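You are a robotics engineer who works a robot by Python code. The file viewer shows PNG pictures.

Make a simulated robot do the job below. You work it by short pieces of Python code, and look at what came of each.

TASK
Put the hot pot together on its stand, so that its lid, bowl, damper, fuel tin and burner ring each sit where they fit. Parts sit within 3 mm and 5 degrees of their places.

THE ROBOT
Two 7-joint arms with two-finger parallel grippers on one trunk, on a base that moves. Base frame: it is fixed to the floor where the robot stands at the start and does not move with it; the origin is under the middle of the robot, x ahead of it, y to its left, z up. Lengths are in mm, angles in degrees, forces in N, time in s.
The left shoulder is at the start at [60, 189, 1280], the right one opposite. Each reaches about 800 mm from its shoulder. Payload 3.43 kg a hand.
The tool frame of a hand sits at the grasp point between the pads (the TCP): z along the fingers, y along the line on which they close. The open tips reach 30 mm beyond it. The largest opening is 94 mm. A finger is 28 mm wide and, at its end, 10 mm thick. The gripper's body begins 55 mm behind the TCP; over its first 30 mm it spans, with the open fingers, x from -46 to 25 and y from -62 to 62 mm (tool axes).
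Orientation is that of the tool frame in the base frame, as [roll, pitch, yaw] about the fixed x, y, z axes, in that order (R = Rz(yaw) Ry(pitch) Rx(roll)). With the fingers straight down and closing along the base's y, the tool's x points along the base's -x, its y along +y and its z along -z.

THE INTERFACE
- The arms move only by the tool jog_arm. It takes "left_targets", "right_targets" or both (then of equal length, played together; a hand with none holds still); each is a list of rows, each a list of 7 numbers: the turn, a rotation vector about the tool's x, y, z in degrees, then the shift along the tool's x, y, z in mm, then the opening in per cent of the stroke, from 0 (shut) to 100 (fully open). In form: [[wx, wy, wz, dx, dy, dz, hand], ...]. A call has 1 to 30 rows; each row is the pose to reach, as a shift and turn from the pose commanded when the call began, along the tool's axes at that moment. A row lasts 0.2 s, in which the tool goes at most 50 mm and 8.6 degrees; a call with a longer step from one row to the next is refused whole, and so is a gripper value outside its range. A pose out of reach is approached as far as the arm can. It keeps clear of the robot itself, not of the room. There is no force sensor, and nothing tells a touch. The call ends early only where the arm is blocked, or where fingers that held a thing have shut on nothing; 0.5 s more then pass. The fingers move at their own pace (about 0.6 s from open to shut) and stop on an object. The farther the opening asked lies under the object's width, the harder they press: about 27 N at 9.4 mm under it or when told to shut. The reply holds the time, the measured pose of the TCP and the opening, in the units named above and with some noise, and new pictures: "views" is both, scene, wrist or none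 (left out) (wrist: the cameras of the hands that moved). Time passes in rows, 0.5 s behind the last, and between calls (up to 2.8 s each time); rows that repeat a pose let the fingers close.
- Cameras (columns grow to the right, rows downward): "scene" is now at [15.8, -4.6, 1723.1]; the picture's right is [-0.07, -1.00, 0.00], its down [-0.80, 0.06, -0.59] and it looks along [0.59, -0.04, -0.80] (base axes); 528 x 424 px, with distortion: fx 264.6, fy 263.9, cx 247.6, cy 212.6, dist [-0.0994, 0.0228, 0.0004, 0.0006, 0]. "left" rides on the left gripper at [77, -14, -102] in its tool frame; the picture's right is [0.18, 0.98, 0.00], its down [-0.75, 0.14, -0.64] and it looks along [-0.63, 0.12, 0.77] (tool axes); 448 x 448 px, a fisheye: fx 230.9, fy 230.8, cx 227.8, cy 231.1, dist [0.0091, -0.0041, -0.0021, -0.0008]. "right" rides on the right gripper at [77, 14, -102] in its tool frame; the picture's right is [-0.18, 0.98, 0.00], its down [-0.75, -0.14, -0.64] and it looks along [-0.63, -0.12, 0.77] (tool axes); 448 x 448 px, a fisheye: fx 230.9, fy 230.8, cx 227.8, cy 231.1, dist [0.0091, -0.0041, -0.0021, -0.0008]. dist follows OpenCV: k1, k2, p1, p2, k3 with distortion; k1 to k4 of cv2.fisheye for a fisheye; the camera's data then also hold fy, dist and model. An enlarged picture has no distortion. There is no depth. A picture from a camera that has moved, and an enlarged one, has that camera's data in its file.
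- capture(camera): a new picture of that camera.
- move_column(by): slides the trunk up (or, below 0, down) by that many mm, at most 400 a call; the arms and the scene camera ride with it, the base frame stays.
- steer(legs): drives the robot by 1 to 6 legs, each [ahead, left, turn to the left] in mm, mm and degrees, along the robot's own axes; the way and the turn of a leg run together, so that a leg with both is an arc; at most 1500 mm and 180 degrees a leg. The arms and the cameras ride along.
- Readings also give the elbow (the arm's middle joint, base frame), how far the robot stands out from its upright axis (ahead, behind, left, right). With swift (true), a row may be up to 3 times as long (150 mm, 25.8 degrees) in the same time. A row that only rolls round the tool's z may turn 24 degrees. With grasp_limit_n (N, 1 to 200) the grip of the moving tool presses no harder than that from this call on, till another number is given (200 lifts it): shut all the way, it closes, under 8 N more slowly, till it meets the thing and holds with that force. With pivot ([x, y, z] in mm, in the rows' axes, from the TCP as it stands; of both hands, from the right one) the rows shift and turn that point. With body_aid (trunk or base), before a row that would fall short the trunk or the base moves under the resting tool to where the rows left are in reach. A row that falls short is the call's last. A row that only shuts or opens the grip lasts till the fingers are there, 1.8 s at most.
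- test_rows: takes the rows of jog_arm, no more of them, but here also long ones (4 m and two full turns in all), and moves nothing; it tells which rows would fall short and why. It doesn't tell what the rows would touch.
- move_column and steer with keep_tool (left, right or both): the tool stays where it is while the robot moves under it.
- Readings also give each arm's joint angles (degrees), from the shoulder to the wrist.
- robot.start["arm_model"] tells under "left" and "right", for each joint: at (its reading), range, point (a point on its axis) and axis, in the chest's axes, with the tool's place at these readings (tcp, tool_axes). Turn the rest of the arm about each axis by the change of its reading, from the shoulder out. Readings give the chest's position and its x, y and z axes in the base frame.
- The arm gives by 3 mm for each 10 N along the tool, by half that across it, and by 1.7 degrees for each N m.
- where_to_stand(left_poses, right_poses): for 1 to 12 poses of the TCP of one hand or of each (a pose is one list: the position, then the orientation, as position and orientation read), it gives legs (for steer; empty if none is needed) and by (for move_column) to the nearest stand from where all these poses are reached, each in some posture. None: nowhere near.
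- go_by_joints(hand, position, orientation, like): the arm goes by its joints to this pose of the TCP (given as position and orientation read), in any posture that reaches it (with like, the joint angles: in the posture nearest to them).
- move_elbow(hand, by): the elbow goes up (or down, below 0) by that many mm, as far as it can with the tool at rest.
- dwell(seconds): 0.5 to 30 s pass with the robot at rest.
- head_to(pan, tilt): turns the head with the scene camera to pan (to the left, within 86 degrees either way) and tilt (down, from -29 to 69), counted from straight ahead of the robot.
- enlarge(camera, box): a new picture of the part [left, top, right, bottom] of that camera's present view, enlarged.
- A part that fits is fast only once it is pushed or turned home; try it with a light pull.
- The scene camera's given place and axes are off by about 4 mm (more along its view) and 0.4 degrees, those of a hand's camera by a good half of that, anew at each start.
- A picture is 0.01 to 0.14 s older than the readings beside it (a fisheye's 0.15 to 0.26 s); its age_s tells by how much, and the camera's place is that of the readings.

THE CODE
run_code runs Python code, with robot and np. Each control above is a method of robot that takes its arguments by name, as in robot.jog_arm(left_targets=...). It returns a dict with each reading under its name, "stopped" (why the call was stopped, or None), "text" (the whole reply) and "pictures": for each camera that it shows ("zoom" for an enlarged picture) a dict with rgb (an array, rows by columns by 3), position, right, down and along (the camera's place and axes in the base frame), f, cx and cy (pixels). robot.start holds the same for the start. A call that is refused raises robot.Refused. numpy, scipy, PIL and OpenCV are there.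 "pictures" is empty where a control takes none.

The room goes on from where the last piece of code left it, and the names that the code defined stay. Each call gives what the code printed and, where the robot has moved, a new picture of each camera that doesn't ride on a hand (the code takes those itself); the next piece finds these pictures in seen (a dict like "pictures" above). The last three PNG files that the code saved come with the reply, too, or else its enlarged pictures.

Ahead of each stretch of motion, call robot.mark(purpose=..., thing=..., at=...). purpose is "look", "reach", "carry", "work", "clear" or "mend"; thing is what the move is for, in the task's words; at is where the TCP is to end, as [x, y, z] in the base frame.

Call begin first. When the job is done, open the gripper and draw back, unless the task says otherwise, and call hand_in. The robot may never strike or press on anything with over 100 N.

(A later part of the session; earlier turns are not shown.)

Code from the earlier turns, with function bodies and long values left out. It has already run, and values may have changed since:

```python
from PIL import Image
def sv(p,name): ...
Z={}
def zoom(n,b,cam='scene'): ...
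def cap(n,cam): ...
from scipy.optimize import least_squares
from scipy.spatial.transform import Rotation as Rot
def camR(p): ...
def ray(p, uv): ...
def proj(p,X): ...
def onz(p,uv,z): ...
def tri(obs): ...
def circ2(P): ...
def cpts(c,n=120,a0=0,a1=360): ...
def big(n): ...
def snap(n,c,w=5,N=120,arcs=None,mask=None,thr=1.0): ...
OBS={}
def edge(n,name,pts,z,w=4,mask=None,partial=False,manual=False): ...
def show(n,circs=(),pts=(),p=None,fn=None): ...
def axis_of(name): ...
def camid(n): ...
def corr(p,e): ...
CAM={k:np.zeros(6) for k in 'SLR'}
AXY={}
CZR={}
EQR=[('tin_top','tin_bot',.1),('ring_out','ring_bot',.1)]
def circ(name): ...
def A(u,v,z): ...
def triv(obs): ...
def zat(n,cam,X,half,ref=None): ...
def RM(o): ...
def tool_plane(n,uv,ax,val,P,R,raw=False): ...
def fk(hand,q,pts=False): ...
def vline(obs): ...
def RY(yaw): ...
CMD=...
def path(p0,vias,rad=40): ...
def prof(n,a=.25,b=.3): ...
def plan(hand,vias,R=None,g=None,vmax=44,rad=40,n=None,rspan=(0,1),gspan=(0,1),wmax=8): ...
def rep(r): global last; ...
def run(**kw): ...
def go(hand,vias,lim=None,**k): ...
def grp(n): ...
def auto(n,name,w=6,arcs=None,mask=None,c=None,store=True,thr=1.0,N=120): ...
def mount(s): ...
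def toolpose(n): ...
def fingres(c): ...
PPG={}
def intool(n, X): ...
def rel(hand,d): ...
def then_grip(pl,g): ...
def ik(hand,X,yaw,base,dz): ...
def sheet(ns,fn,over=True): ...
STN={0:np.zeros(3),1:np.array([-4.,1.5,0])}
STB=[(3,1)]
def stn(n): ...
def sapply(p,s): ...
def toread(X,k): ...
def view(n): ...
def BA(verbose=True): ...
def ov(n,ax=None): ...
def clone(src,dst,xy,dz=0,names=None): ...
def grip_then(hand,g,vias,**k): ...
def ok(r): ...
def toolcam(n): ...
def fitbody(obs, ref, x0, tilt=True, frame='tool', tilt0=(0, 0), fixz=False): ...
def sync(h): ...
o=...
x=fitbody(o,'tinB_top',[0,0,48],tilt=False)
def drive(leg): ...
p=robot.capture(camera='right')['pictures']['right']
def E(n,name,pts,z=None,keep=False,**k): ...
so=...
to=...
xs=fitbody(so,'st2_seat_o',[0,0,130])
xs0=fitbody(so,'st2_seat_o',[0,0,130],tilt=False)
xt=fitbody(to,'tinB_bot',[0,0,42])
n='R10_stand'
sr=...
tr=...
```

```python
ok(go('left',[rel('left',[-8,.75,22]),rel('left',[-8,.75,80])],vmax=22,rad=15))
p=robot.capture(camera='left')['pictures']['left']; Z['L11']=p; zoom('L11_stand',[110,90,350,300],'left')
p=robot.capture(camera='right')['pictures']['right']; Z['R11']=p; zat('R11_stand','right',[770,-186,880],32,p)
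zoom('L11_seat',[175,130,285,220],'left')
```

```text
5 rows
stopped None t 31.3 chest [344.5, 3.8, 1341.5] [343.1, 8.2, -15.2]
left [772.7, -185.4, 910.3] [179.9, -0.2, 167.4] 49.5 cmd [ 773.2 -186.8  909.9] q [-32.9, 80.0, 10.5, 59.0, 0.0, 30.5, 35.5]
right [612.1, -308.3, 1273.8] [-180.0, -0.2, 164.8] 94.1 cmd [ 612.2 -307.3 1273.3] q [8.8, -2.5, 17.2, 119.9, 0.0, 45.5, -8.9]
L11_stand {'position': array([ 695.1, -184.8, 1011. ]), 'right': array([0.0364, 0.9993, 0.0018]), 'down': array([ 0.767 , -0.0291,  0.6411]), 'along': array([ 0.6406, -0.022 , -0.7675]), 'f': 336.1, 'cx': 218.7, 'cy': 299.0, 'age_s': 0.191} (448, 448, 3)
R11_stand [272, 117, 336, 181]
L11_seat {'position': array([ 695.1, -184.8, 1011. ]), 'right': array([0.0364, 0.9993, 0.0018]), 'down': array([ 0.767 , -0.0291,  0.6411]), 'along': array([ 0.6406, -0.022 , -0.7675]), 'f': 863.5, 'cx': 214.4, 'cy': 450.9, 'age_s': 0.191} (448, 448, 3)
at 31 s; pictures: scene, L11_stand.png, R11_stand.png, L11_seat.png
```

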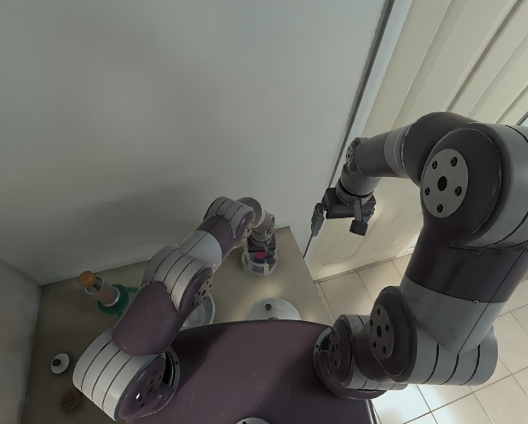

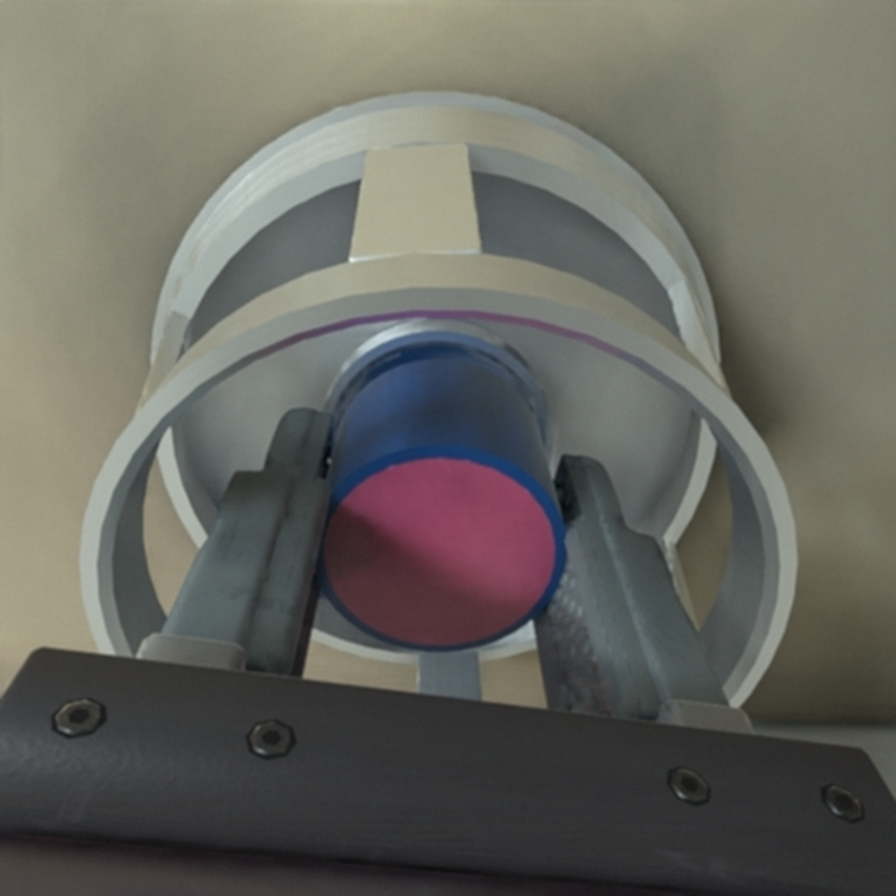

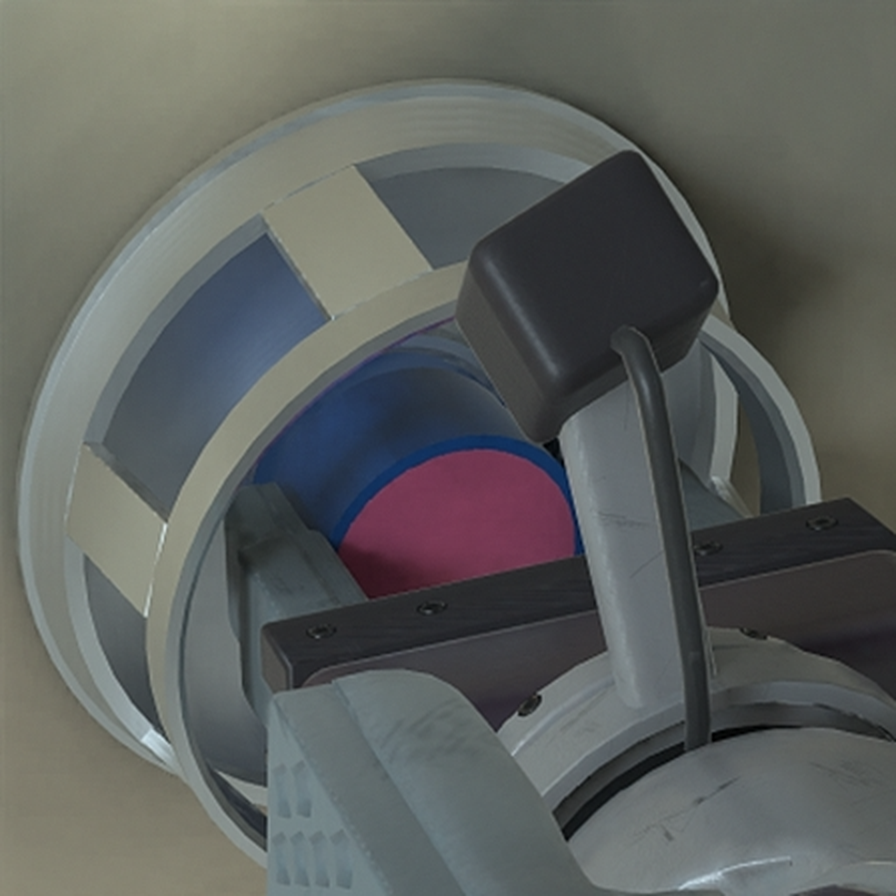

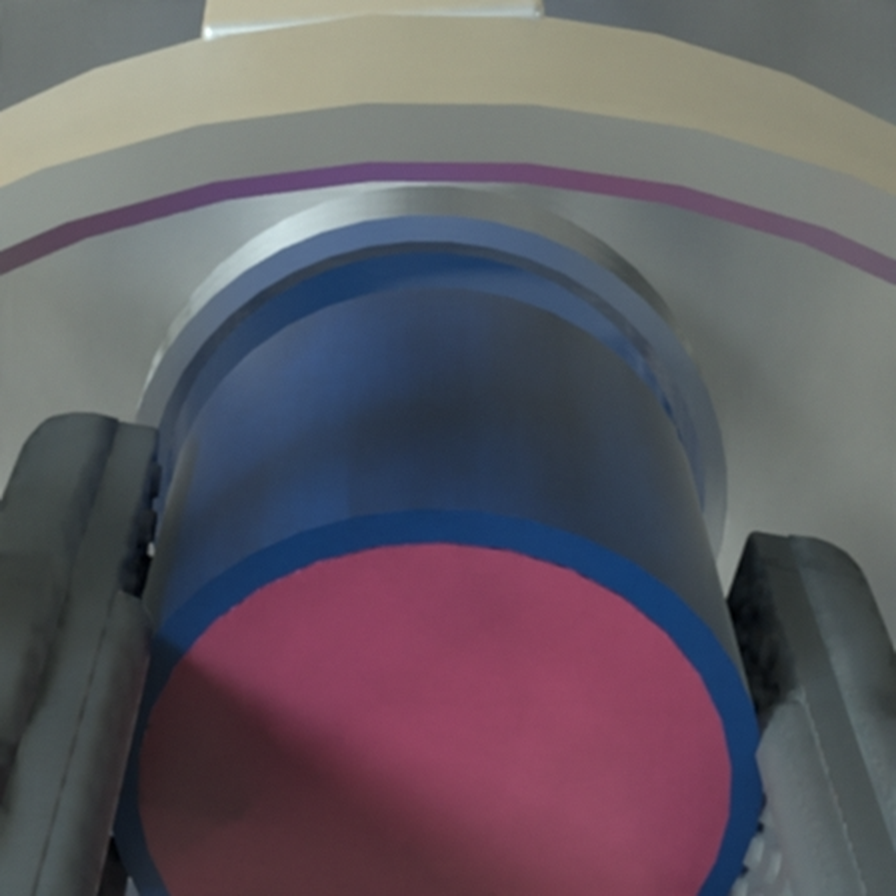

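```python
n='L11_stand'
so=[E(n,'st2_top_out',[[80,580],[130,420],[280,315],[440,287],[620,325],[760,440],[798,570],[760,690],[92,640]],partial=True,keep=True),
E(n,'st2_base',[[151,350],[190,225],[300,122],[440,92],[580,128],[690,240],[719,345]],partial=True,keep=True),
E('L11_seat','st2_seat_o',[[150,400],[200,318],[300,240],[430,215],[560,245],[680,350],[722,480]],partial=True,keep=True,w=4)]
xs=fitbody(so,'st2_seat_o',[0,0,48]); xs0=fitbody(so,'st2_seat_o',[0,0,48],tilt=False)
xt=fitbody([E(n,'tinB_pink',[[324,550],[440,458],[555,555],[435,646]],z=908)],'tinB_bot',[0,0,42],tilt=False,tilt0=(.28,-.28))
```

```text
L11_stand st2_top_out z 933.5026463156162 [ 770.1 -187.3   54.3] sd 0.08 60
L11_stand st2_base z 853.1972788232307 [ 772.6 -187.9   69.8] sd 0.06 47
L11_seat st2_seat_o z 860.8794459338851 [ 772.9 -187.7   28.6] sd 0.03 46
st2_seat_o tool [-1.19 -0.43 50.9   0.35  0.08] rms 0.10
st2_seat_o tool [-1.08 -0.42 50.97] rms 0.20
L11_stand tinB_pink z 908 [ 771.9 -187.2   22. ] sd 0.06 115
tinB_bot tool [ 0.15 -0.15 42.6 ] rms 0.05
at 31 s; pictures: none, as the robot has not moved
```

```python
for k in list(OBS):
    if k[0].startswith('L11'): OBS.pop(k)
zoom('L12_stand',[110,90,350,300],'left')
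n='L12_stand'
so=[E(n,'st2_top_out',[[80,580],[130,420],[280,315],[440,287],[620,325],[760,440],[798,570],[760,690],[92,640]],partial=True,w=10),
E(n,'st2_base',[[151,350],[190,225],[300,122],[440,92],[580,128],[690,240],[719,345]],partial=True,w=8)]
xs=fitbody(so,'st2_seat_o',[0,0,48])
print(np.abs(Z['L12_stand']['rgb'].astype(float)-Z['L11_stand']['rgb']).mean())
```

```text
L12_stand {'position': array([ 695.1, -184.8, 1011. ]), 'right': array([0.0364, 0.9993, 0.0018]), 'down': array([ 0.767 , -0.0291,  0.6411]), 'along': array([ 0.6406, -0.022 , -0.7675]), 'f': 336.1, 'cx': 218.7, 'cy': 299.0, 'age_s': 0.191} (448, 448, 3)
L12_stand st2_top_out z 933.5026463156162 [ 770.1 -187.3   54.3] sd 0.08 61
L12_stand st2_base z 853.1972788232307 [ 772.6 -187.9   69.8] sd 0.06 47
st2_seat_o tool [-1.1  -0.49 51.1   0.28  0.14] rms 0.06
6.812579719387755
at 31 s; pictures: L12_stand.png
```

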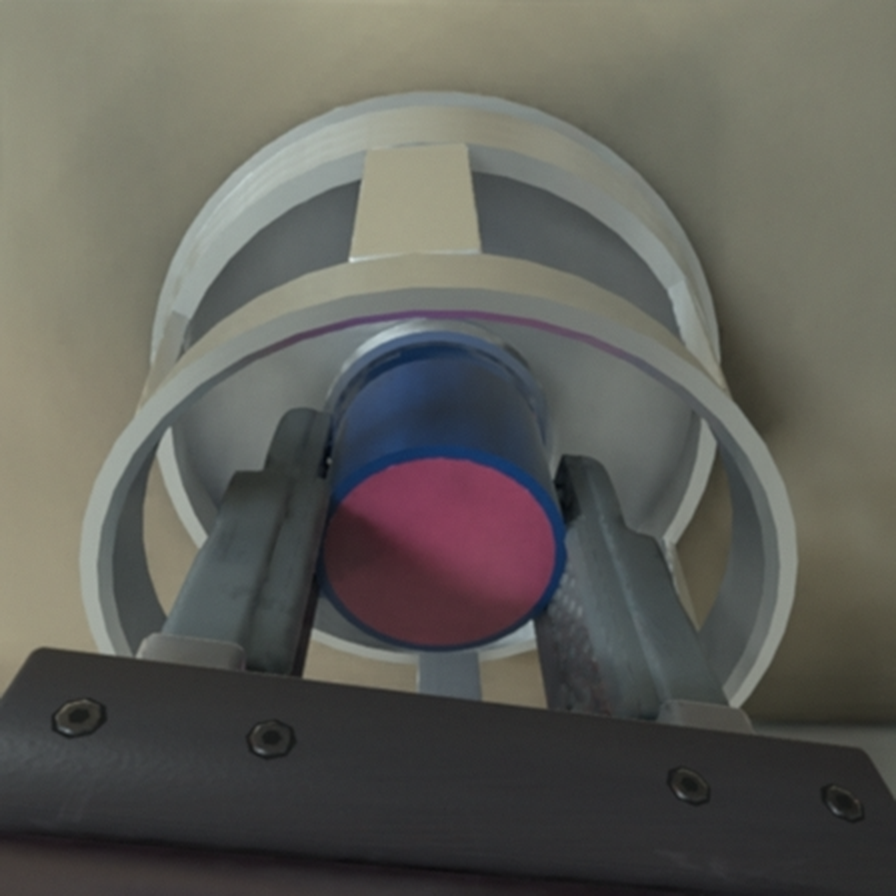

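```python
def prof(n,a=.25,b=.4):
    t=(np.arange(n)+.5)/n; v=np.minimum(1,np.minimum(t/a,((1-t)/b)**1.3)); 
    if n>2: v[-1]*=.15
    s=np.cumsum(v); return s/s[-1]
PPG['L1']=np.array([1,2,2,.1,.1,.1]);PPG['L4']=np.array([1,2,2,.1,.1,.1]);PPG['L7']=np.array([1,2,2,.1,.1,.1])
ok(go('left',[rel('left',[-.8,-.4,3]),rel('left',[-.8,-.4,13.5])],vmax=5,rad=2))
p=robot.capture(camera='left')['pictures']['left']; Z['L13']=p; zoom('L13_stand',[110,90,350,300],'left')
zoom('L13_seat',[175,130,285,220],'left')
```

```text
5 rows
stopped None t 32.3 chest [344.2, 3.9, 1341.5] [343.1, 8.2, -15.2]
left [774.7, -186.6, 896.9] [180.0, -0.2, 167.4] 49.5 cmd [ 773.9 -187.3  896.4] q [-32.9, 82.9, 9.8, 56.4, 0.1, 30.8, 35.4]
right [612.2, -306.7, 1272.5] [-180.0, -0.2, 164.8] 94.1 cmd [ 612.2 -307.3 1273.3] q [8.8, -2.5, 17.2, 119.9, 0.0, 45.5, -8.9]
L13_stand {'position': array([ 696.7, -183.5,  998.6]), 'right': array([ 3.620e-02,  9.993e-01, -7.000e-04]), 'down': array([ 0.7662, -0.0274,  0.6419]), 'along': array([ 0.6416, -0.0238, -0.7668]), 'f': 336.1, 'cx': 218.7, 'cy': 299.0, 'age_s': 0.171} (448, 448, 3)
L13_seat {'position': array([ 696.7, -183.5,  998.6]), 'right': array([ 3.620e-02,  9.993e-01, -7.000e-04]), 'down': array([ 0.7662, -0.0274,  0.6419]), 'along': array([ 0.6416, -0.0238, -0.7668]), 'f': 863.5, 'cx': 214.4, 'cy': 450.9, 'age_s': 0.171} (448, 448, 3)
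at 32 s; pictures: scene, L13_stand.png, L13_seat.png
```

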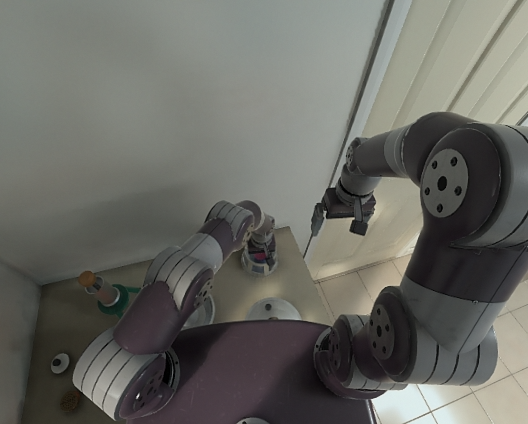

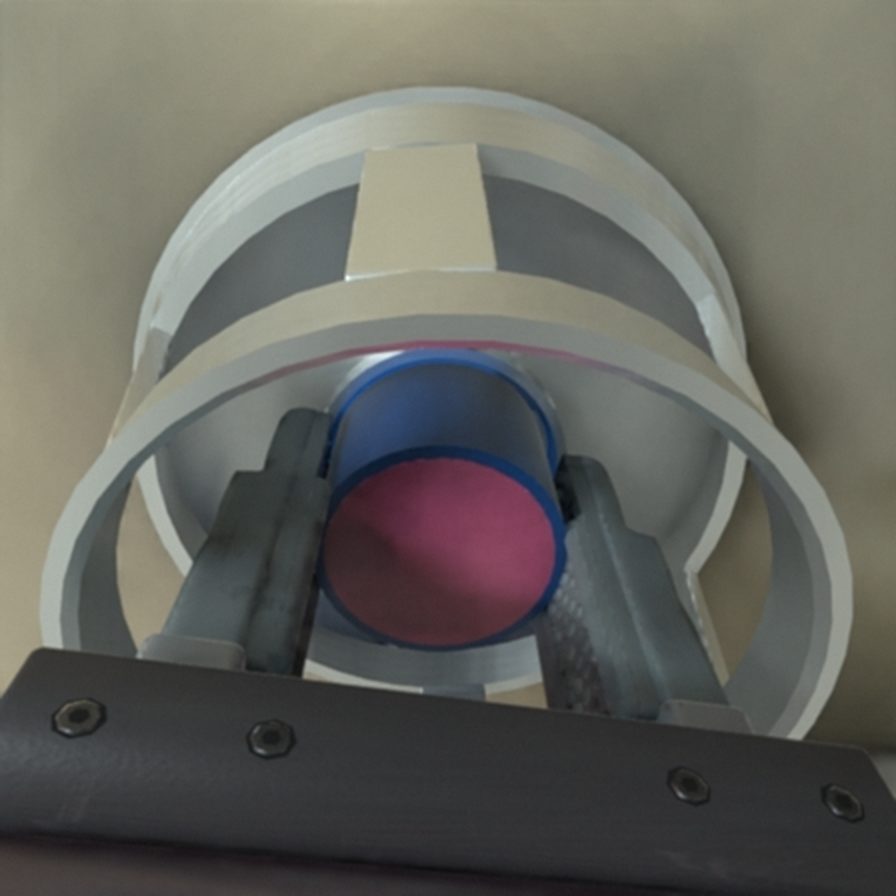

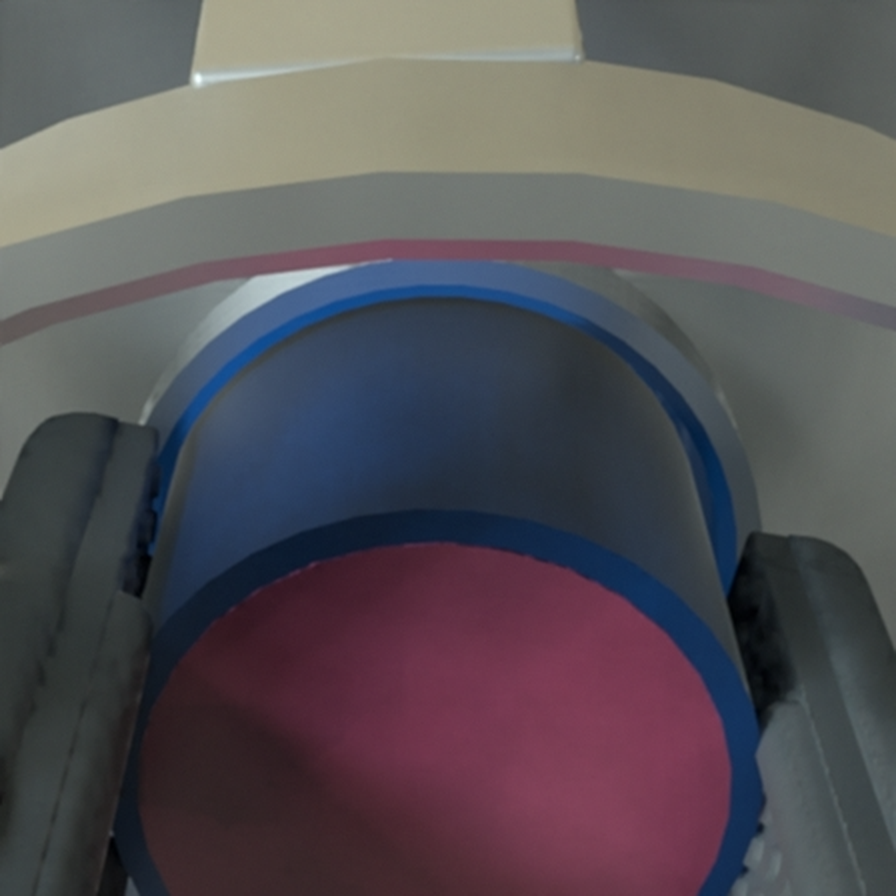

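```python
n='L13_stand'
so=[E(n,'st2_top_out',[[40,600],[90,470],[250,350],[440,314],[650,348],[800,460],[852,600],[815,725]],partial=True,keep=True,w=6),
E(n,'st2_base',[[134,360],[180,220],[300,113],[440,86],[600,125],[715,245],[746,355]],partial=True,keep=True,w=6)]
xs=fitbody(so,'st2_floor',[0,0,44])
xt=fitbody([E(n,'tinB_pink',[[324,550],[440,458],[555,555],[435,646]],z=895)],'tinB_bot',[0,0,42],tilt=False,tilt0=(.28,-.28))
```

```text
L13_stand st2_top_out z 933.5026463156162 [ 771.7 -185.2   55.2] sd 0.10 55
L13_stand st2_base z 853.1972788232307 [ 773.9 -186.    70.5] sd 0.06 46
st2_floor tool [ 0.46  0.2  44.34  0.29  0.11] rms 0.06
L13_stand tinB_pink z 895 [ 774.1 -186.2   22.1] sd 0.07 117
tinB_bot tool [ 0.16 -0.16 42.59] rms 0.06
at 32 s; pictures: none, as the robot has not moved
```

```python
def place_and_go(hand,dz,g,vias,**k):
    c=CMD[hand]; keep=dict(c); g0=c['g']/94*100; c['p']=rel(hand,[0,0,dz]); c['g']=g
    try: rows,new=plan(hand,vias,**k)
    finally: CMD[hand]=keep
    for r_ in rows: r_[5]+=dz
    return ([[0,0,0,0,0,dz,g0]] if dz else [])+[[0,0,0,0,0,dz,g/94*100]]+rows,new
robot.mark(purpose='carry',thing='fuel tin',at=[774,-187,894])
ok(go('left',[rel('left',[0,0,2])],n=1))
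robot.mark(purpose='clear',thing='fuel tin',at=[774,-187,975])
c=CMD['left']['p']; T=toread([*AXY['ring'],922],3)
ok(run(left=grip_then('left',61,[[c[0],c[1],978]],vmax=30)))
p=robot.capture(camera='left')['pictures']['left']; zoom('L14_stand',[140,80,330,270],'left')
robot.mark(purpose='reach',thing='burner ring',at=[830,99,892])
ok(go('left',[[c[0]+10,c[1]+50,992],T+[0,0,60],T],g=58,rad=50))
p=cap('L15','left'); zat('L15_ring','left',toread([*AXY['ring'],862],3),60,p)
```

```text
1 rows
stopped None t 32.8 chest [344.1, 4.8, 1339.9] [343.1, 8.2, -15.2]
left [774.9, -186.3, 896.8] [-179.8, -0.2, 167.4] 49.5 cmd [ 773.9 -187.3  894.4] q [-32.7, 83.0, 9.8, 56.2, 0.4, 30.8, 35.0]
right [611.7, -306.6, 1272.9] [-180.0, -0.2, 164.8] 94.1 cmd [ 612.2 -307.3 1273.3] q [8.8, -2.5, 17.2, 119.9, 0.0, 45.5, -8.8]
6 rows
stopped None t 34.9 chest [344.2, 4.8, 1339.4] [343.1, 8.2, -15.2]
left [773.5, -185.6, 976.5] [-179.9, -0.3, 167.4] 61.7 cmd [ 773.9 -187.3  978. ] q [-32.8, 67.6, 12.3, 68.2, 0.3, 31.9, 35.1]
right [612.4, -307.8, 1272.2] [-180.0, -0.2, 164.8] 94.1 cmd [ 612.2 -307.3 1273.3] q [8.8, -2.5, 17.2, 119.9, 0.0, 45.5, -8.8]
L14_stand {'position': array([ 696.1, -184. , 1079.6]), 'right': array([3.420e-02, 9.994e-01, 7.000e-04]), 'down': array([ 0.768 , -0.0267,  0.6399]), 'along': array([ 0.6396, -0.0214, -0.7684]), 'f': 432.9, 'cx': 204.3, 'cy': 364.5, 'age_s': 0.179} (448, 448, 3)
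12 rows
stopped None t 37.4 chest [344.4, 5.8, 1339.6] [343.1, 8.2, -15.2]
left [830.3, 99.9, 923.3] [179.9, -0.1, 167.4] 58.4 cmd [829.2  99.3 922. ] q [4.2, 61.9, 25.2, 81.9, -0.2, 11.0, -1.4]
right [612.2, -306.7, 1273.4] [-179.9, -0.2, 164.8] 94.1 cmd [ 612.2 -307.3 1273.3] q [8.8, -2.6, 17.2, 119.9, 0.0, 45.5, -8.9]
L15 {'position': array([ 752.5,  102.3, 1025.1]), 'right': array([0.0322, 0.9995, 0.0029]), 'down': array([ 0.7672, -0.0266,  0.6408]), 'along': array([ 0.6405, -0.0185, -0.7677]), 'f': 230.9, 'cx': 227.8, 'cy': 231.1, 'fy': 230.8, 'dist': array([ 0.0091, -0.0041, -0.0021, -0.0008]), 'model': 'fisheye', 'age_s': 0.188} (448, 448, 3)
L15_ring [166, 112, 286, 232]
at 37 s; pictures: scene, L14_stand.png, L15.png, L15_ring.png
```

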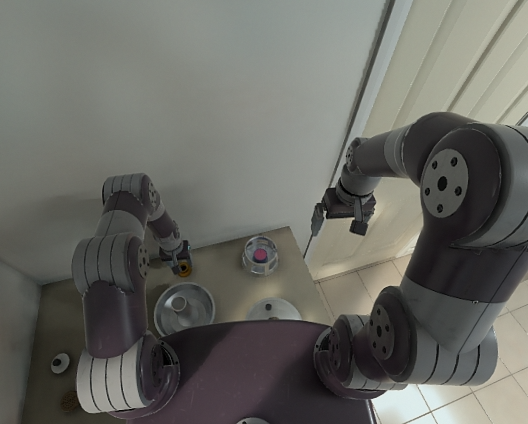

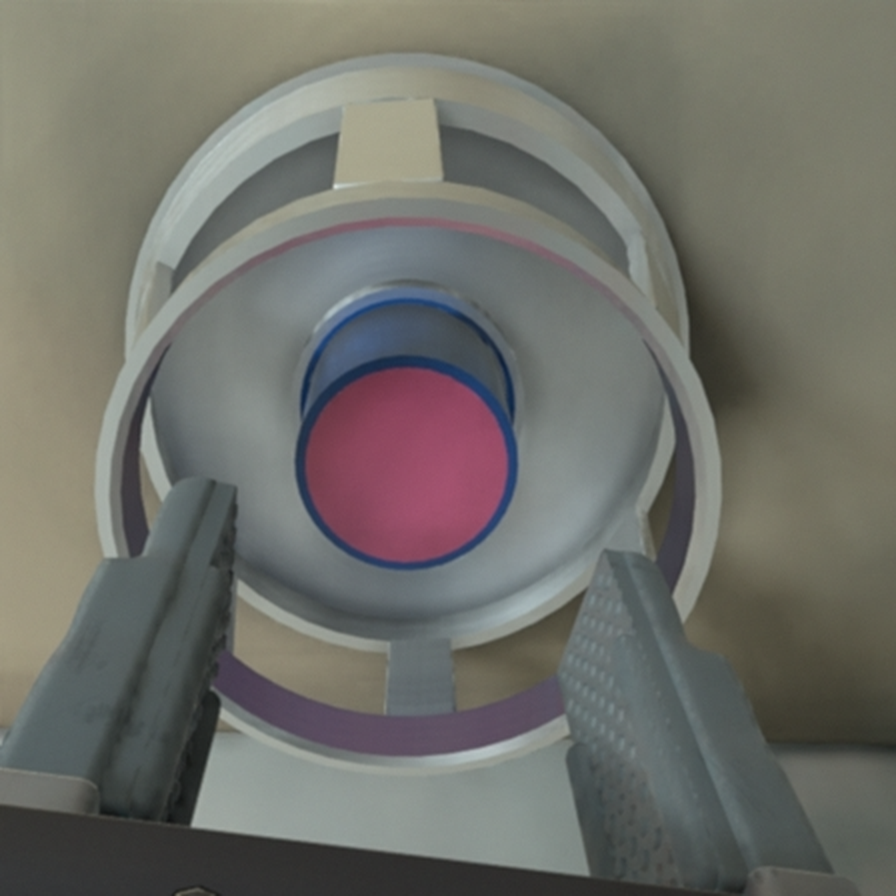

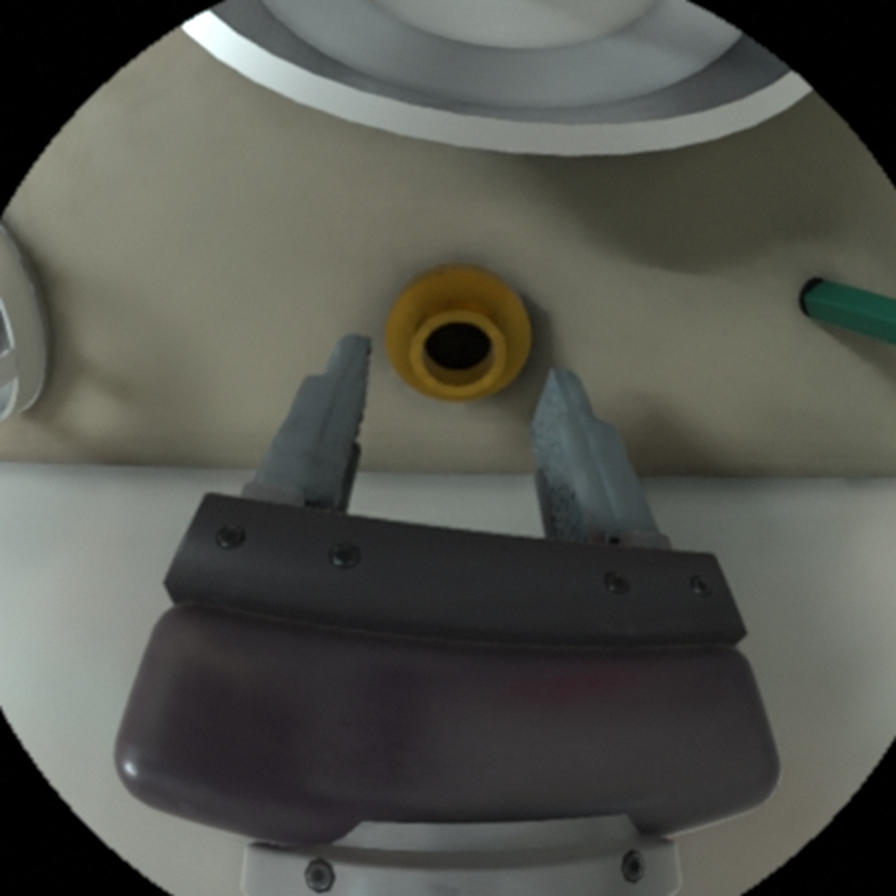

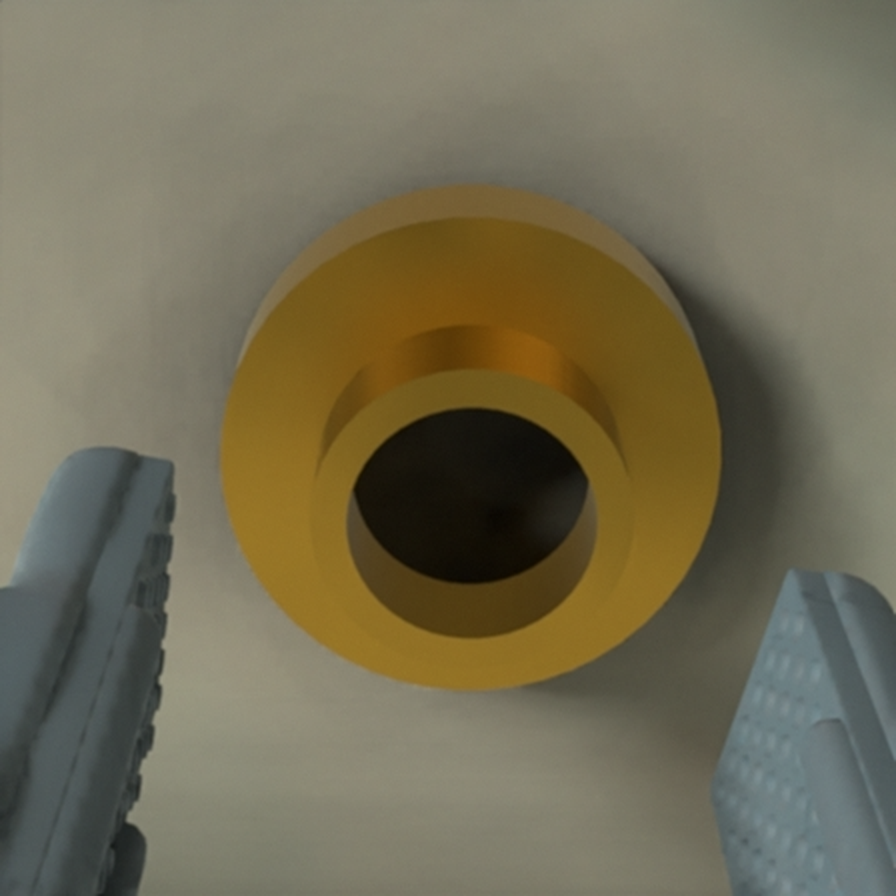

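```python
n='L14_stand'
so=[E(n,'st2_top_out',[[96,490],[160,310],[400,196],[640,300],[722,500],[690,610],[410,772],[250,727],[550,745]],keep=True,mask=lambda u,v:not(v>550 and(u<225 or 560<u<690))),
E(n,'st2_base',[[125,330],[170,185],[280,83],[410,53],[550,92],[660,210],[689,320]],partial=True,keep=True)]
xs=fitbody(so,'st2_floor',[0,0,124])
to=[E(n,'tinB_pink',[[305,463],[407,366],[508,463],[407,562]],z=894)]; xt=fitbody(to,'tinB_bot',[0,0,124],tilt=False,tilt0=xs[3:]); fitbody(to,'tinB_bot',[0,0,124])
n='L15_ring'
ro=[E(n,'ring_in',[[347,523],[472,408],[597,523],[472,638]],keep=True),E(n,'ring_out',[[221,455],[470,217],[721,452],[470,690]],keep=True),E(n,'ring_bot',[[260,310],[340,220],[470,184],[600,220],[680,310]],partial=True,keep=True)]
CZR['ring_inb']=np.array([857.,13.9]); EQR.append(('ring_inb','ring_in',.1)); E(n,'ring_inb',[[358,510],[400,562],[470,583],[540,562],[585,505]],partial=True,keep=True)
OBS.pop(('R10_stand','st2_top_out'));OBS.pop(('R10_stand','st2_base'))
BA(['ring','st2','stand','tinB'])
xr=fitbody(ro,'ring_out',[0,0,62]); xr=fitbody(ro,'ring_out',[0,0,62],tilt=False,tilt0=(.3,0))
```

```text
L14_stand st2_top_out z 933.5026463156162 [ 774.2 -186.8   57.2] sd 0.09 83
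L14_stand st2_base z 853.1972788232307 [ 774.6 -187.1   71.5] sd 0.04 50
st2_floor tool [-5.3000e-01 -2.4000e-01  1.2392e+02  1.9000e-01 -1.1000e-01] rms 0.07
L14_stand tinB_pink z 894 [ 775.6 -187.3   22.6] sd 0.05 118
tinB_bot tool [ -0.8   -0.53 121.78] rms 0.05
tinB_bot tool [-9.3000e-01 -5.5000e-01  1.2186e+02  3.3000e-01 -8.0000e-02] rms 0.05
L15_ring ring_in z 873.623819838682 [828.3 101.3  13.5] sd 0.03 113
L15_ring ring_out z 860.5955185813376 [828.5 101.3  28.4] sd 0.03 111
L15_ring ring_bot z 848.5576849123628 [828.7 101.2  28.6] sd 0.03 39
L15_ring ring_inb z 857.0 [830.  101.2  13.8] sd 0.02 46
  res ('ring', 'ring_bot') 0.43
  res ('L3_stand', 'stand_seat_o') 0.44
  res ('R3_stand', 'stand_seat_o') 0.68
  res ('stand', 'stand_seat_o') 0.62
cost 153.3 {1: [-3.66, 1.24, -0.08], 2: [-2.17, 0.56, 0.06], 3: [-2.68, -0.83, 0.03], 0: [0.0, 0.0, 0.0]}
S [-3.2   2.72  3.48 -0.14 -0.41  0.21] [0.99 0.93 1.2  0.08 0.09 0.1 ]
L [-1.02  0.43 -1.5  -0.04  0.3   0.14] [0.4  0.38 0.97 0.05 0.07 0.07]
R [ 0.8   0.59  0.22  0.11  0.27 -0.01] [0.44 0.42 0.91 0.06 0.08 0.08]
{'L4': [-1.13, 2.41, 1.82, 0.02, 0.03, 0.03], 'L7': [0.01, -0.67, 0.59, 0.04, 0.01, 0.0], 'L10': [0.48, 0.06, 2.07, 0.09, 0.02, -0.0], 'L13': [-0.91, 0.13, -0.61, 0.12, 0.07, 0.1], 'L14': [0.25, -0.75, 0.11, -0.03, -0.02, -0.03], 'L15': [-0.0, 0.79, -1.15, -0.03, -0.01, -0.01]}
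ring [827.2 100.4] [1.2 0.8] ring_bot z847.2 r29.3 | ring_in z872.1 r13.9 | ring_inb z858.9 r13.9 | ring_neck z872.1 r18.0 | ring_neckb z859.1 r18.0 | ring_out z859.1 r29.2
st2 [ 771.9 -187.3] [4.8 1.4] st2_base z852.0 r72.1 | st2_seat_o z859.6 r29.5 | st2_top_out z932.3 r58.0
stand [ 796.6 -186.7] [1.2 0.9] stand_band_i z915.0 r54.2 | stand_band_o z915.0 r57.9 | stand_base z852.0 r72.1 | stand_floor z851.8 r66.3 | stand_seat_o z859.6 r29.5 | stand_top_out z932.4 r57.9
tinB [475.7 149.1] [0.8 0.6] tinB_bot z847.9 r24.9 | tinB_pink z888.9 r22.6 | tinB_top z888.6 r25.0
ring_out tool [ 8.400e-01  8.800e-01  6.561e+01  5.000e-02 -8.000e-02] rms 0.03
ring_out tool [ 0.81  0.88 65.66] rms 0.04
at 37 s; pictures: none, as the robot has not moved
```

```python
zat('S15_stand','scene',[774,-187,885],21); zat('R15_stand','right',[774,-187,885],34)
clone('tinB','tin3',AXY['st2'],dz=3.9)
for n in('S15_stand','R15_stand'): ov(n,['st2','tin3'])
show('R4_stand',[[*AXY['stand'],851.8,25.8],[*AXY['stand'],851.8,66.3],circ('stand_seat_o'),circ('stand_top_out')],p=view('R4_stand'))
```

```text
S15_stand [231, 235, 283, 277]
R15_stand [271, 117, 339, 185]
at 37 s; pictures: S15_stand_o.png, R15_stand_o.png, R4_stand_o.png
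```

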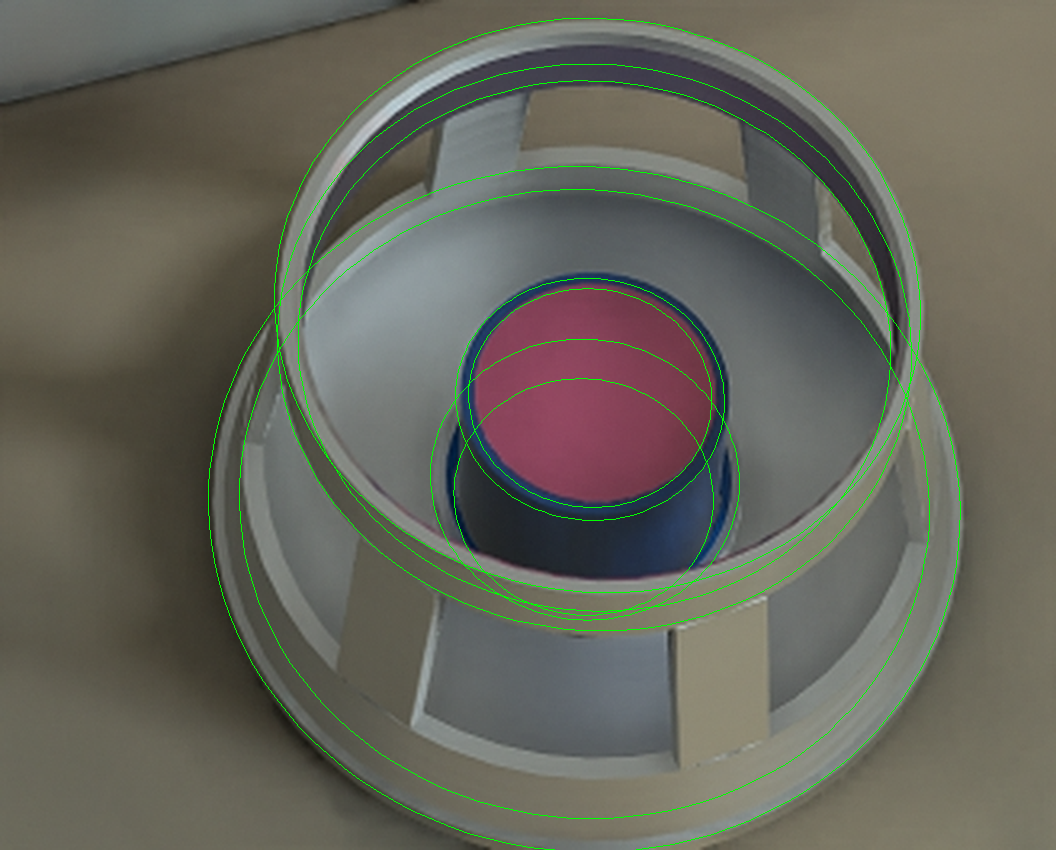

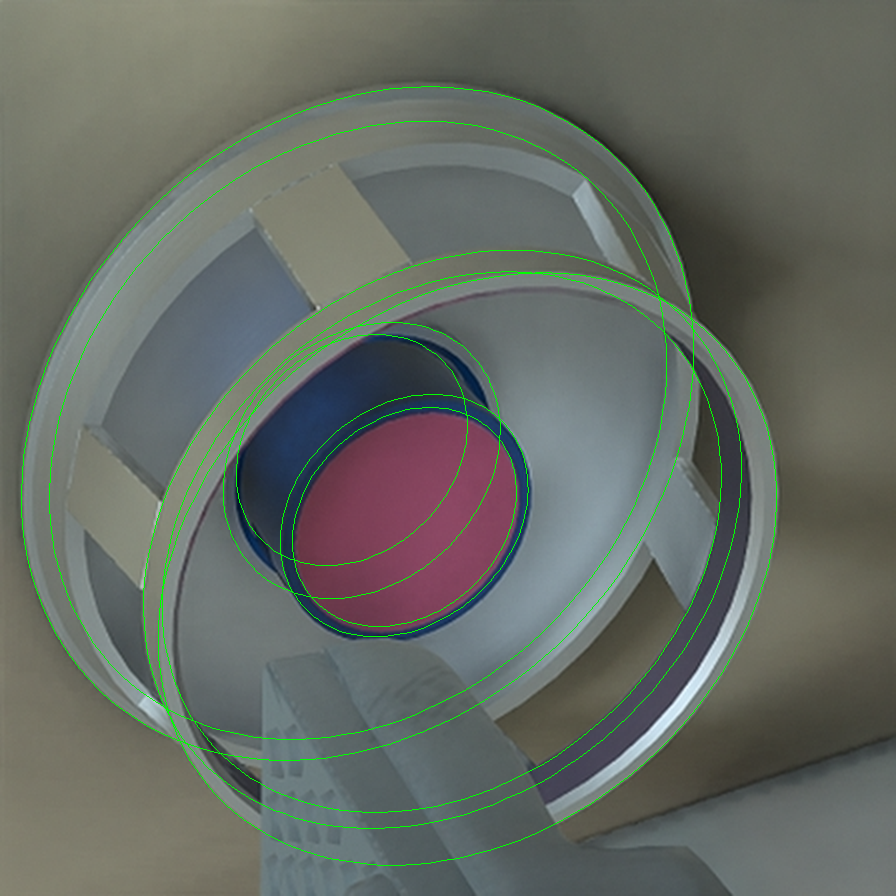

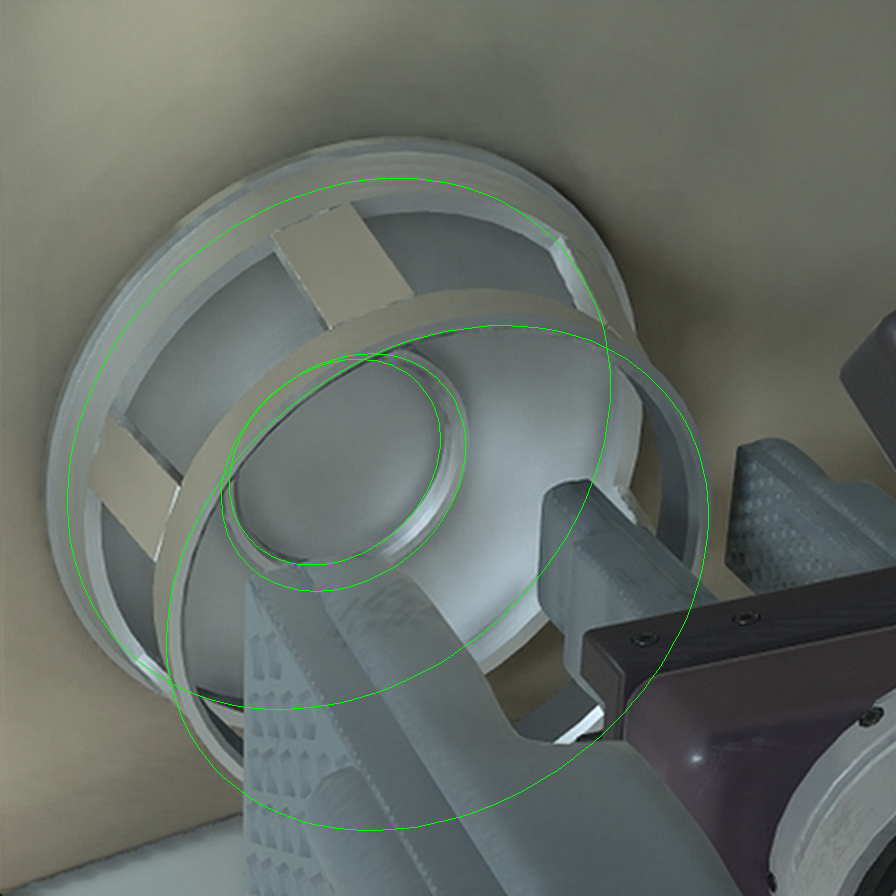

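```python
for n in('S15_stand','R15_stand'):
    auto(n,'tin3_pink',8); 
auto('S15_stand','st2_top_out',4,arcs=[(-90,60)]); auto('S15_stand','st2_band_i',6,arcs=[(-40,-5)]); auto('S15_stand','st2_base',4,arcs=[(60,260)])
auto('R15_stand','st2_top_out',4,arcs=[(10,130)]); auto('R15_stand','st2_base',3,arcs=[(120,290)])
OBS[('L14_stand','tin3_pink')]=to[0][2]
BA(['st2','tin3'])
im=big('L4_stand').crop((200,250,760,760)).resize((1120,1020),Image.LANCZOS); from PIL import ImageOps; ImageOps.autocontrast(im).save('c1.png')
im=big('L1_stand').crop((350,200,820,450)).resize((1410,750),Image.LANCZOS); ImageOps.autocontrast(im).save('c2.png')
show('stand',[[*AXY['stand'],851.8,25.8],[*AXY['stand'],851.8,66.3],[*AXY['stand'],848,72]],p=view('stand'))
```

```text
S15_stand tin3_pink [ 772.8 -188.6  892.8   22.5] sd 0.06 109
R15_stand tin3_pink [ 773.1 -187.2  892.8   22.6] sd 0.06 116
S15_stand st2_top_out [ 771.3 -187.8  932.3   57.9] sd 0.06 47
S15_stand st2_band_i [ 771.3 -187.7  916.2   53.5] sd 0.09 12
S15_stand st2_base [ 771.8 -188.   852.    71.9] sd 0.08 59
R15_stand st2_top_out [ 771.8 -187.1  932.3   58. ] sd 0.04 36
R15_stand st2_base [ 772.  -187.1  852.    72.1] sd 0.06 49
  res ('ring', 'ring_bot') 0.44
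  res ('L3_stand', 'stand_seat_o') 0.45
  res ('R3_stand', 'stand_seat_o') 0.69
  res ('stand', 'stand_seat_o') 0.62
cost 161.3 {1: [-4.03, 1.26, -0.08], 2: [-2.31, 0.55, 0.06], 3: [-2.96, -0.97, 0.05], 0: [0.0, 0.0, 0.0]}
S [-3.39  2.39  2.98 -0.15 -0.41  0.21] [0.96 0.9  1.2  0.07 0.08 0.09]
L [-1.04  0.41 -1.53 -0.05  0.3   0.15] [0.38 0.37 0.94 0.05 0.06 0.07]
R [0.85 0.61 0.29 0.12 0.25 0.  ] [0.43 0.42 0.87 0.06 0.08 0.08]
{'L10': [0.48, 0.02, 2.16, 0.09, 0.02, -0.0], 'L13': [-0.91, 0.17, -0.62, 0.11, 0.07, 0.1], 'L14': [0.27, -0.8, 0.21, -0.03, -0.02, -0.03], 'L15': [-0.0, 0.83, -1.25, -0.03, -0.01, -0.01], 'R15': [-0.07, 0.04, 0.22, 0.01, -0.01, 0.02], 'S15': [-0.05, -0.11, -0.53, 0.0, -0.03, 0.01]}
st2 [ 771.5 -187.5] [4.8 1.3] st2_band_i z915.3 r54.0 | st2_base z852.3 r72.0 | st2_seat_o z859.9 r29.4 | st2_top_out z932.5 r57.9
tin3 [ 771.9 -187.9] [4.8 1.3] tin3_pink z895.0 r22.6
at 37 s; pictures: c1.png, c2.png, stand_o.png
```

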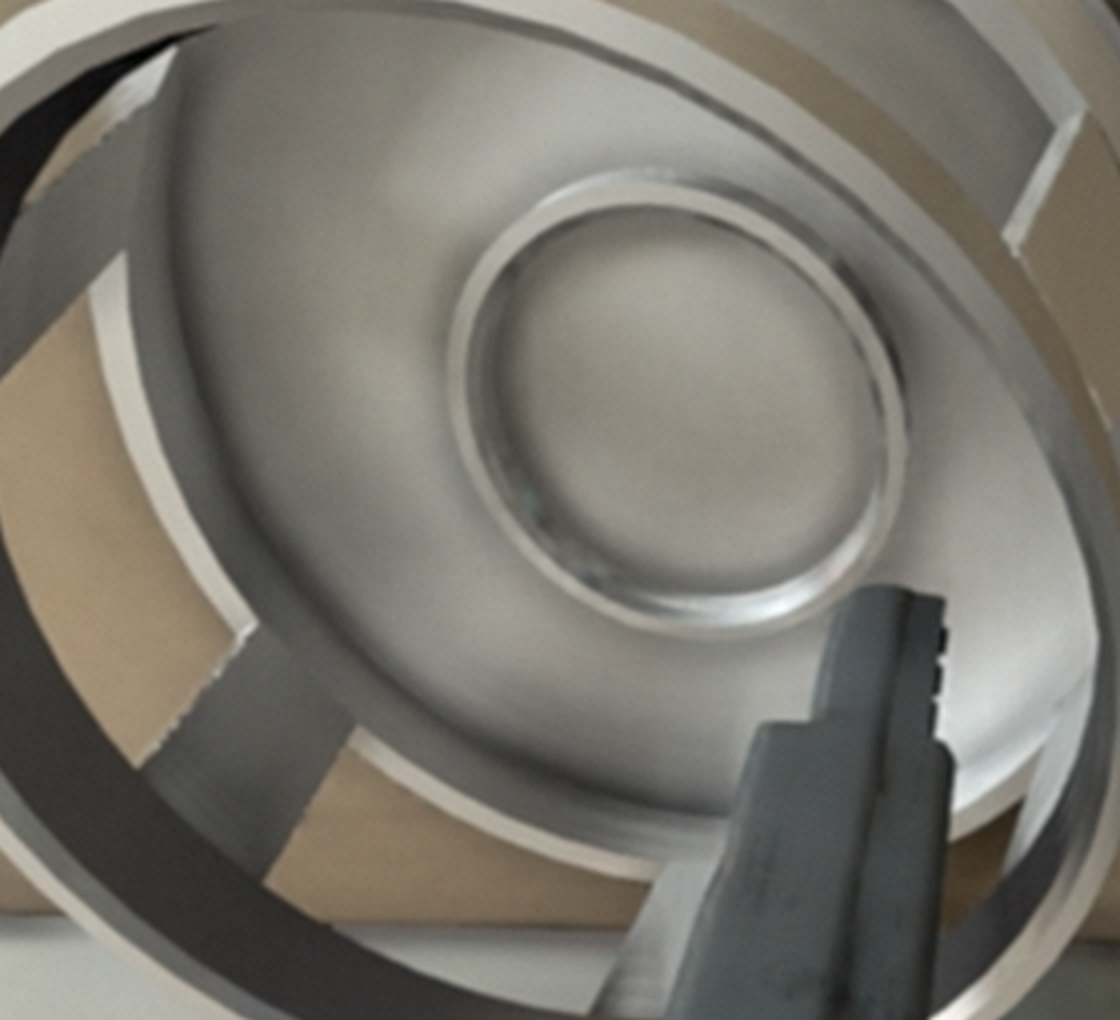

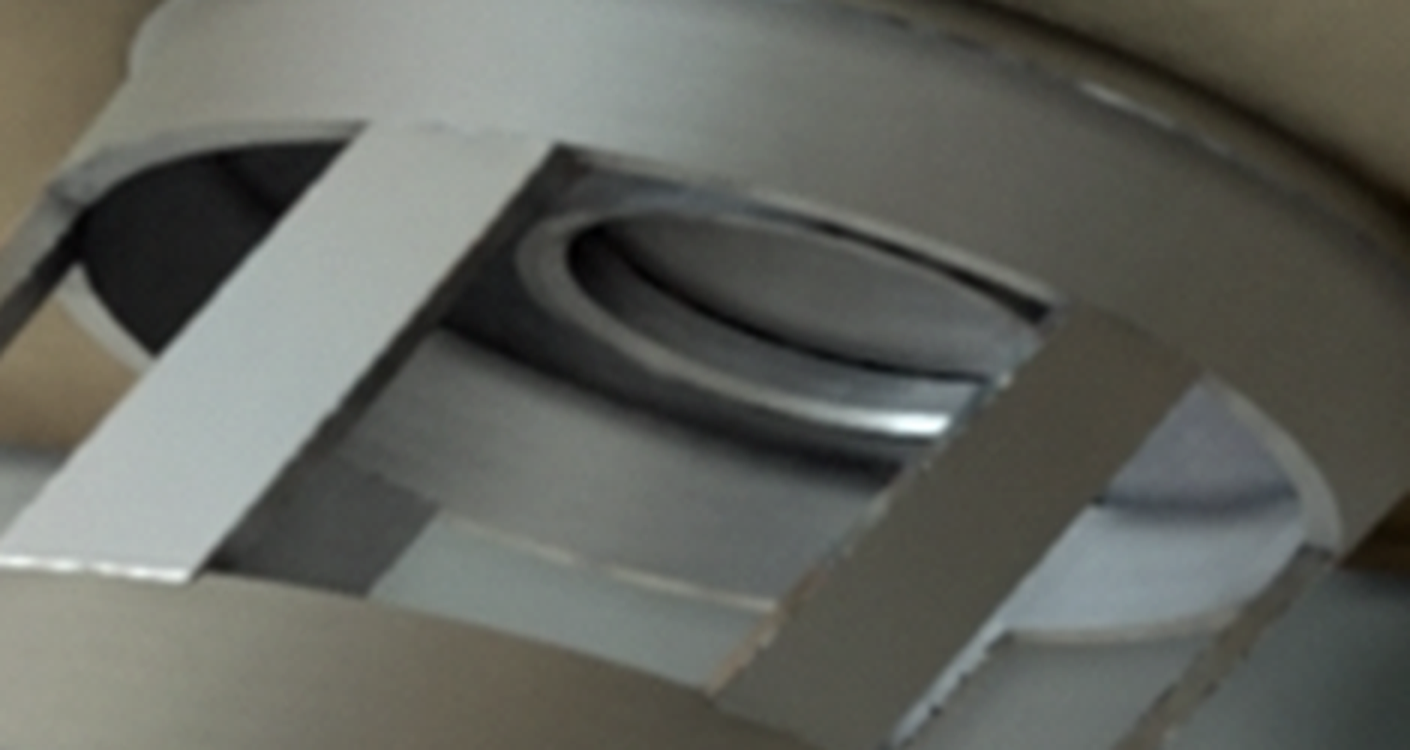

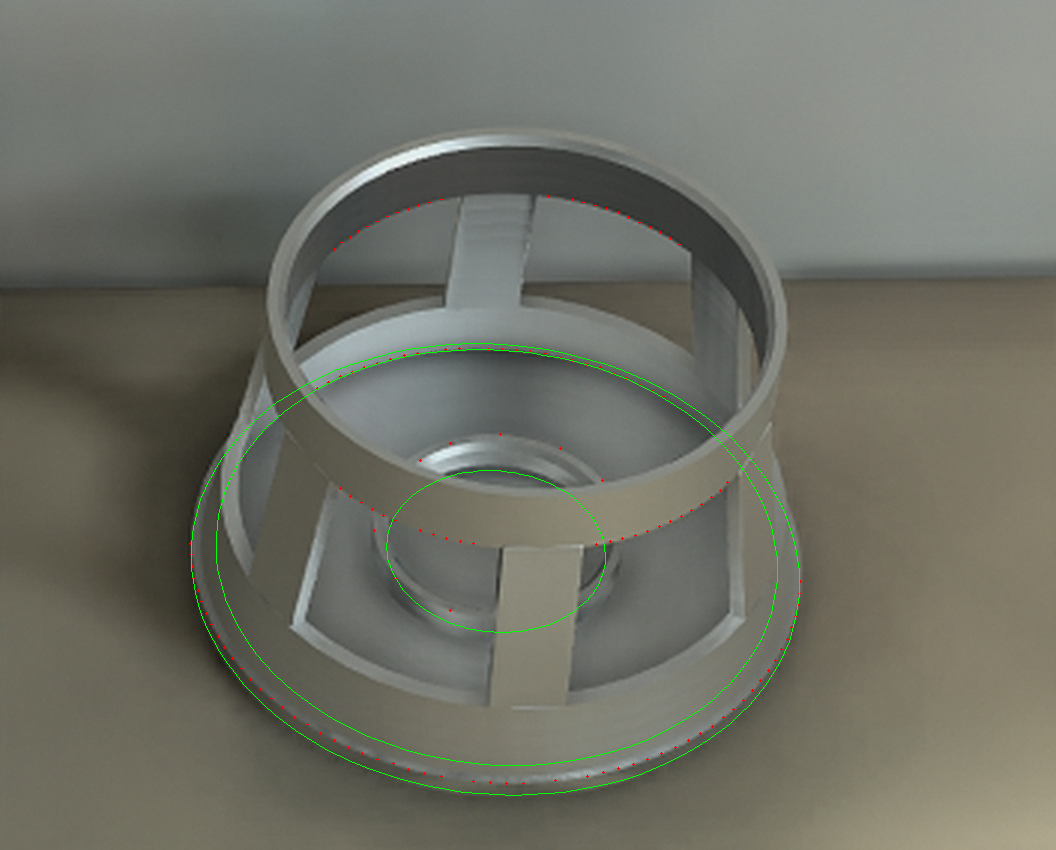

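```python
ok(run(left=then_grip(plan('left',[rel('left',[.8,.9,33])],vmax=14,g=50),0)))
zoom('L16_ring',[160,120,300,260],'left')
robot.mark(purpose='carry',thing='burner ring',at=[774,-187,928])
ok(go('left',[rel('left',[0,0,-14])],vmax=7))
zoom('L17_ring',[160,120,300,260],'left'); zat('R17_ring','right',[829,100,875],18)
```

```text
5 rows
stopped None t 39.2 chest [344.2, 5.7, 1339.6] [343.1, 8.2, -15.2]
left [830.5, 101.6, 892.7] [179.8, -0.2, 167.4] 35.1 cmd [828.6 100.3 889. ] q [4.4, 67.8, 24.9, 77.1, -0.7, 10.3, -1.2]
right [612.2, -306.9, 1273.3] [-179.9, -0.2, 164.8] 94.1 cmd [ 612.2 -307.3 1273.3] q [8.8, -2.5, 17.2, 119.9, 0.0, 45.5, -8.8]
L16_ring {'position': array([752.8, 104.1, 995. ]), 'right': array([0.036 , 0.9993, 0.0043]), 'down': array([ 0.769 , -0.0305,  0.6385]), 'along': array([ 0.6382, -0.0197, -0.7696]), 'f': 659.2, 'cx': 216.3, 'cy': 359.1, 'age_s': 0.182} (448, 448, 3)
4 rows
stopped None t 40.2 chest [344.4, 5.8, 1339.5] [343.1, 8.2, -15.2]
left [828.6, 102.4, 902.8] [179.9, -0.2, 167.4] 35.1 cmd [828.6 100.3 903. ] q [4.4, 65.5, 25.2, 79.0, -0.1, 10.4, -1.7]
right [612.3, -306.8, 1273.4] [-179.9, -0.2, 164.8] 94.1 cmd [ 612.2 -307.3 1273.3] q [8.8, -2.5, 17.2, 119.9, 0.0, 45.5, -8.8]
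L17_ring {'position': array([ 750.5,  104.1, 1003.8]), 'right': array([3.410e-02, 9.994e-01, 8.000e-04]), 'down': array([ 0.7692, -0.0268,  0.6384]), 'along': array([ 0.6381, -0.0211, -0.7697]), 'f': 659.2, 'cx': 216.3, 'cy': 359.1, 'age_s': 0.179} (448, 448, 3)
R17_ring [386, 118, 422, 154]
at 40 s; pictures: scene, L16_ring.png, L17_ring.png, R17_ring.png
```

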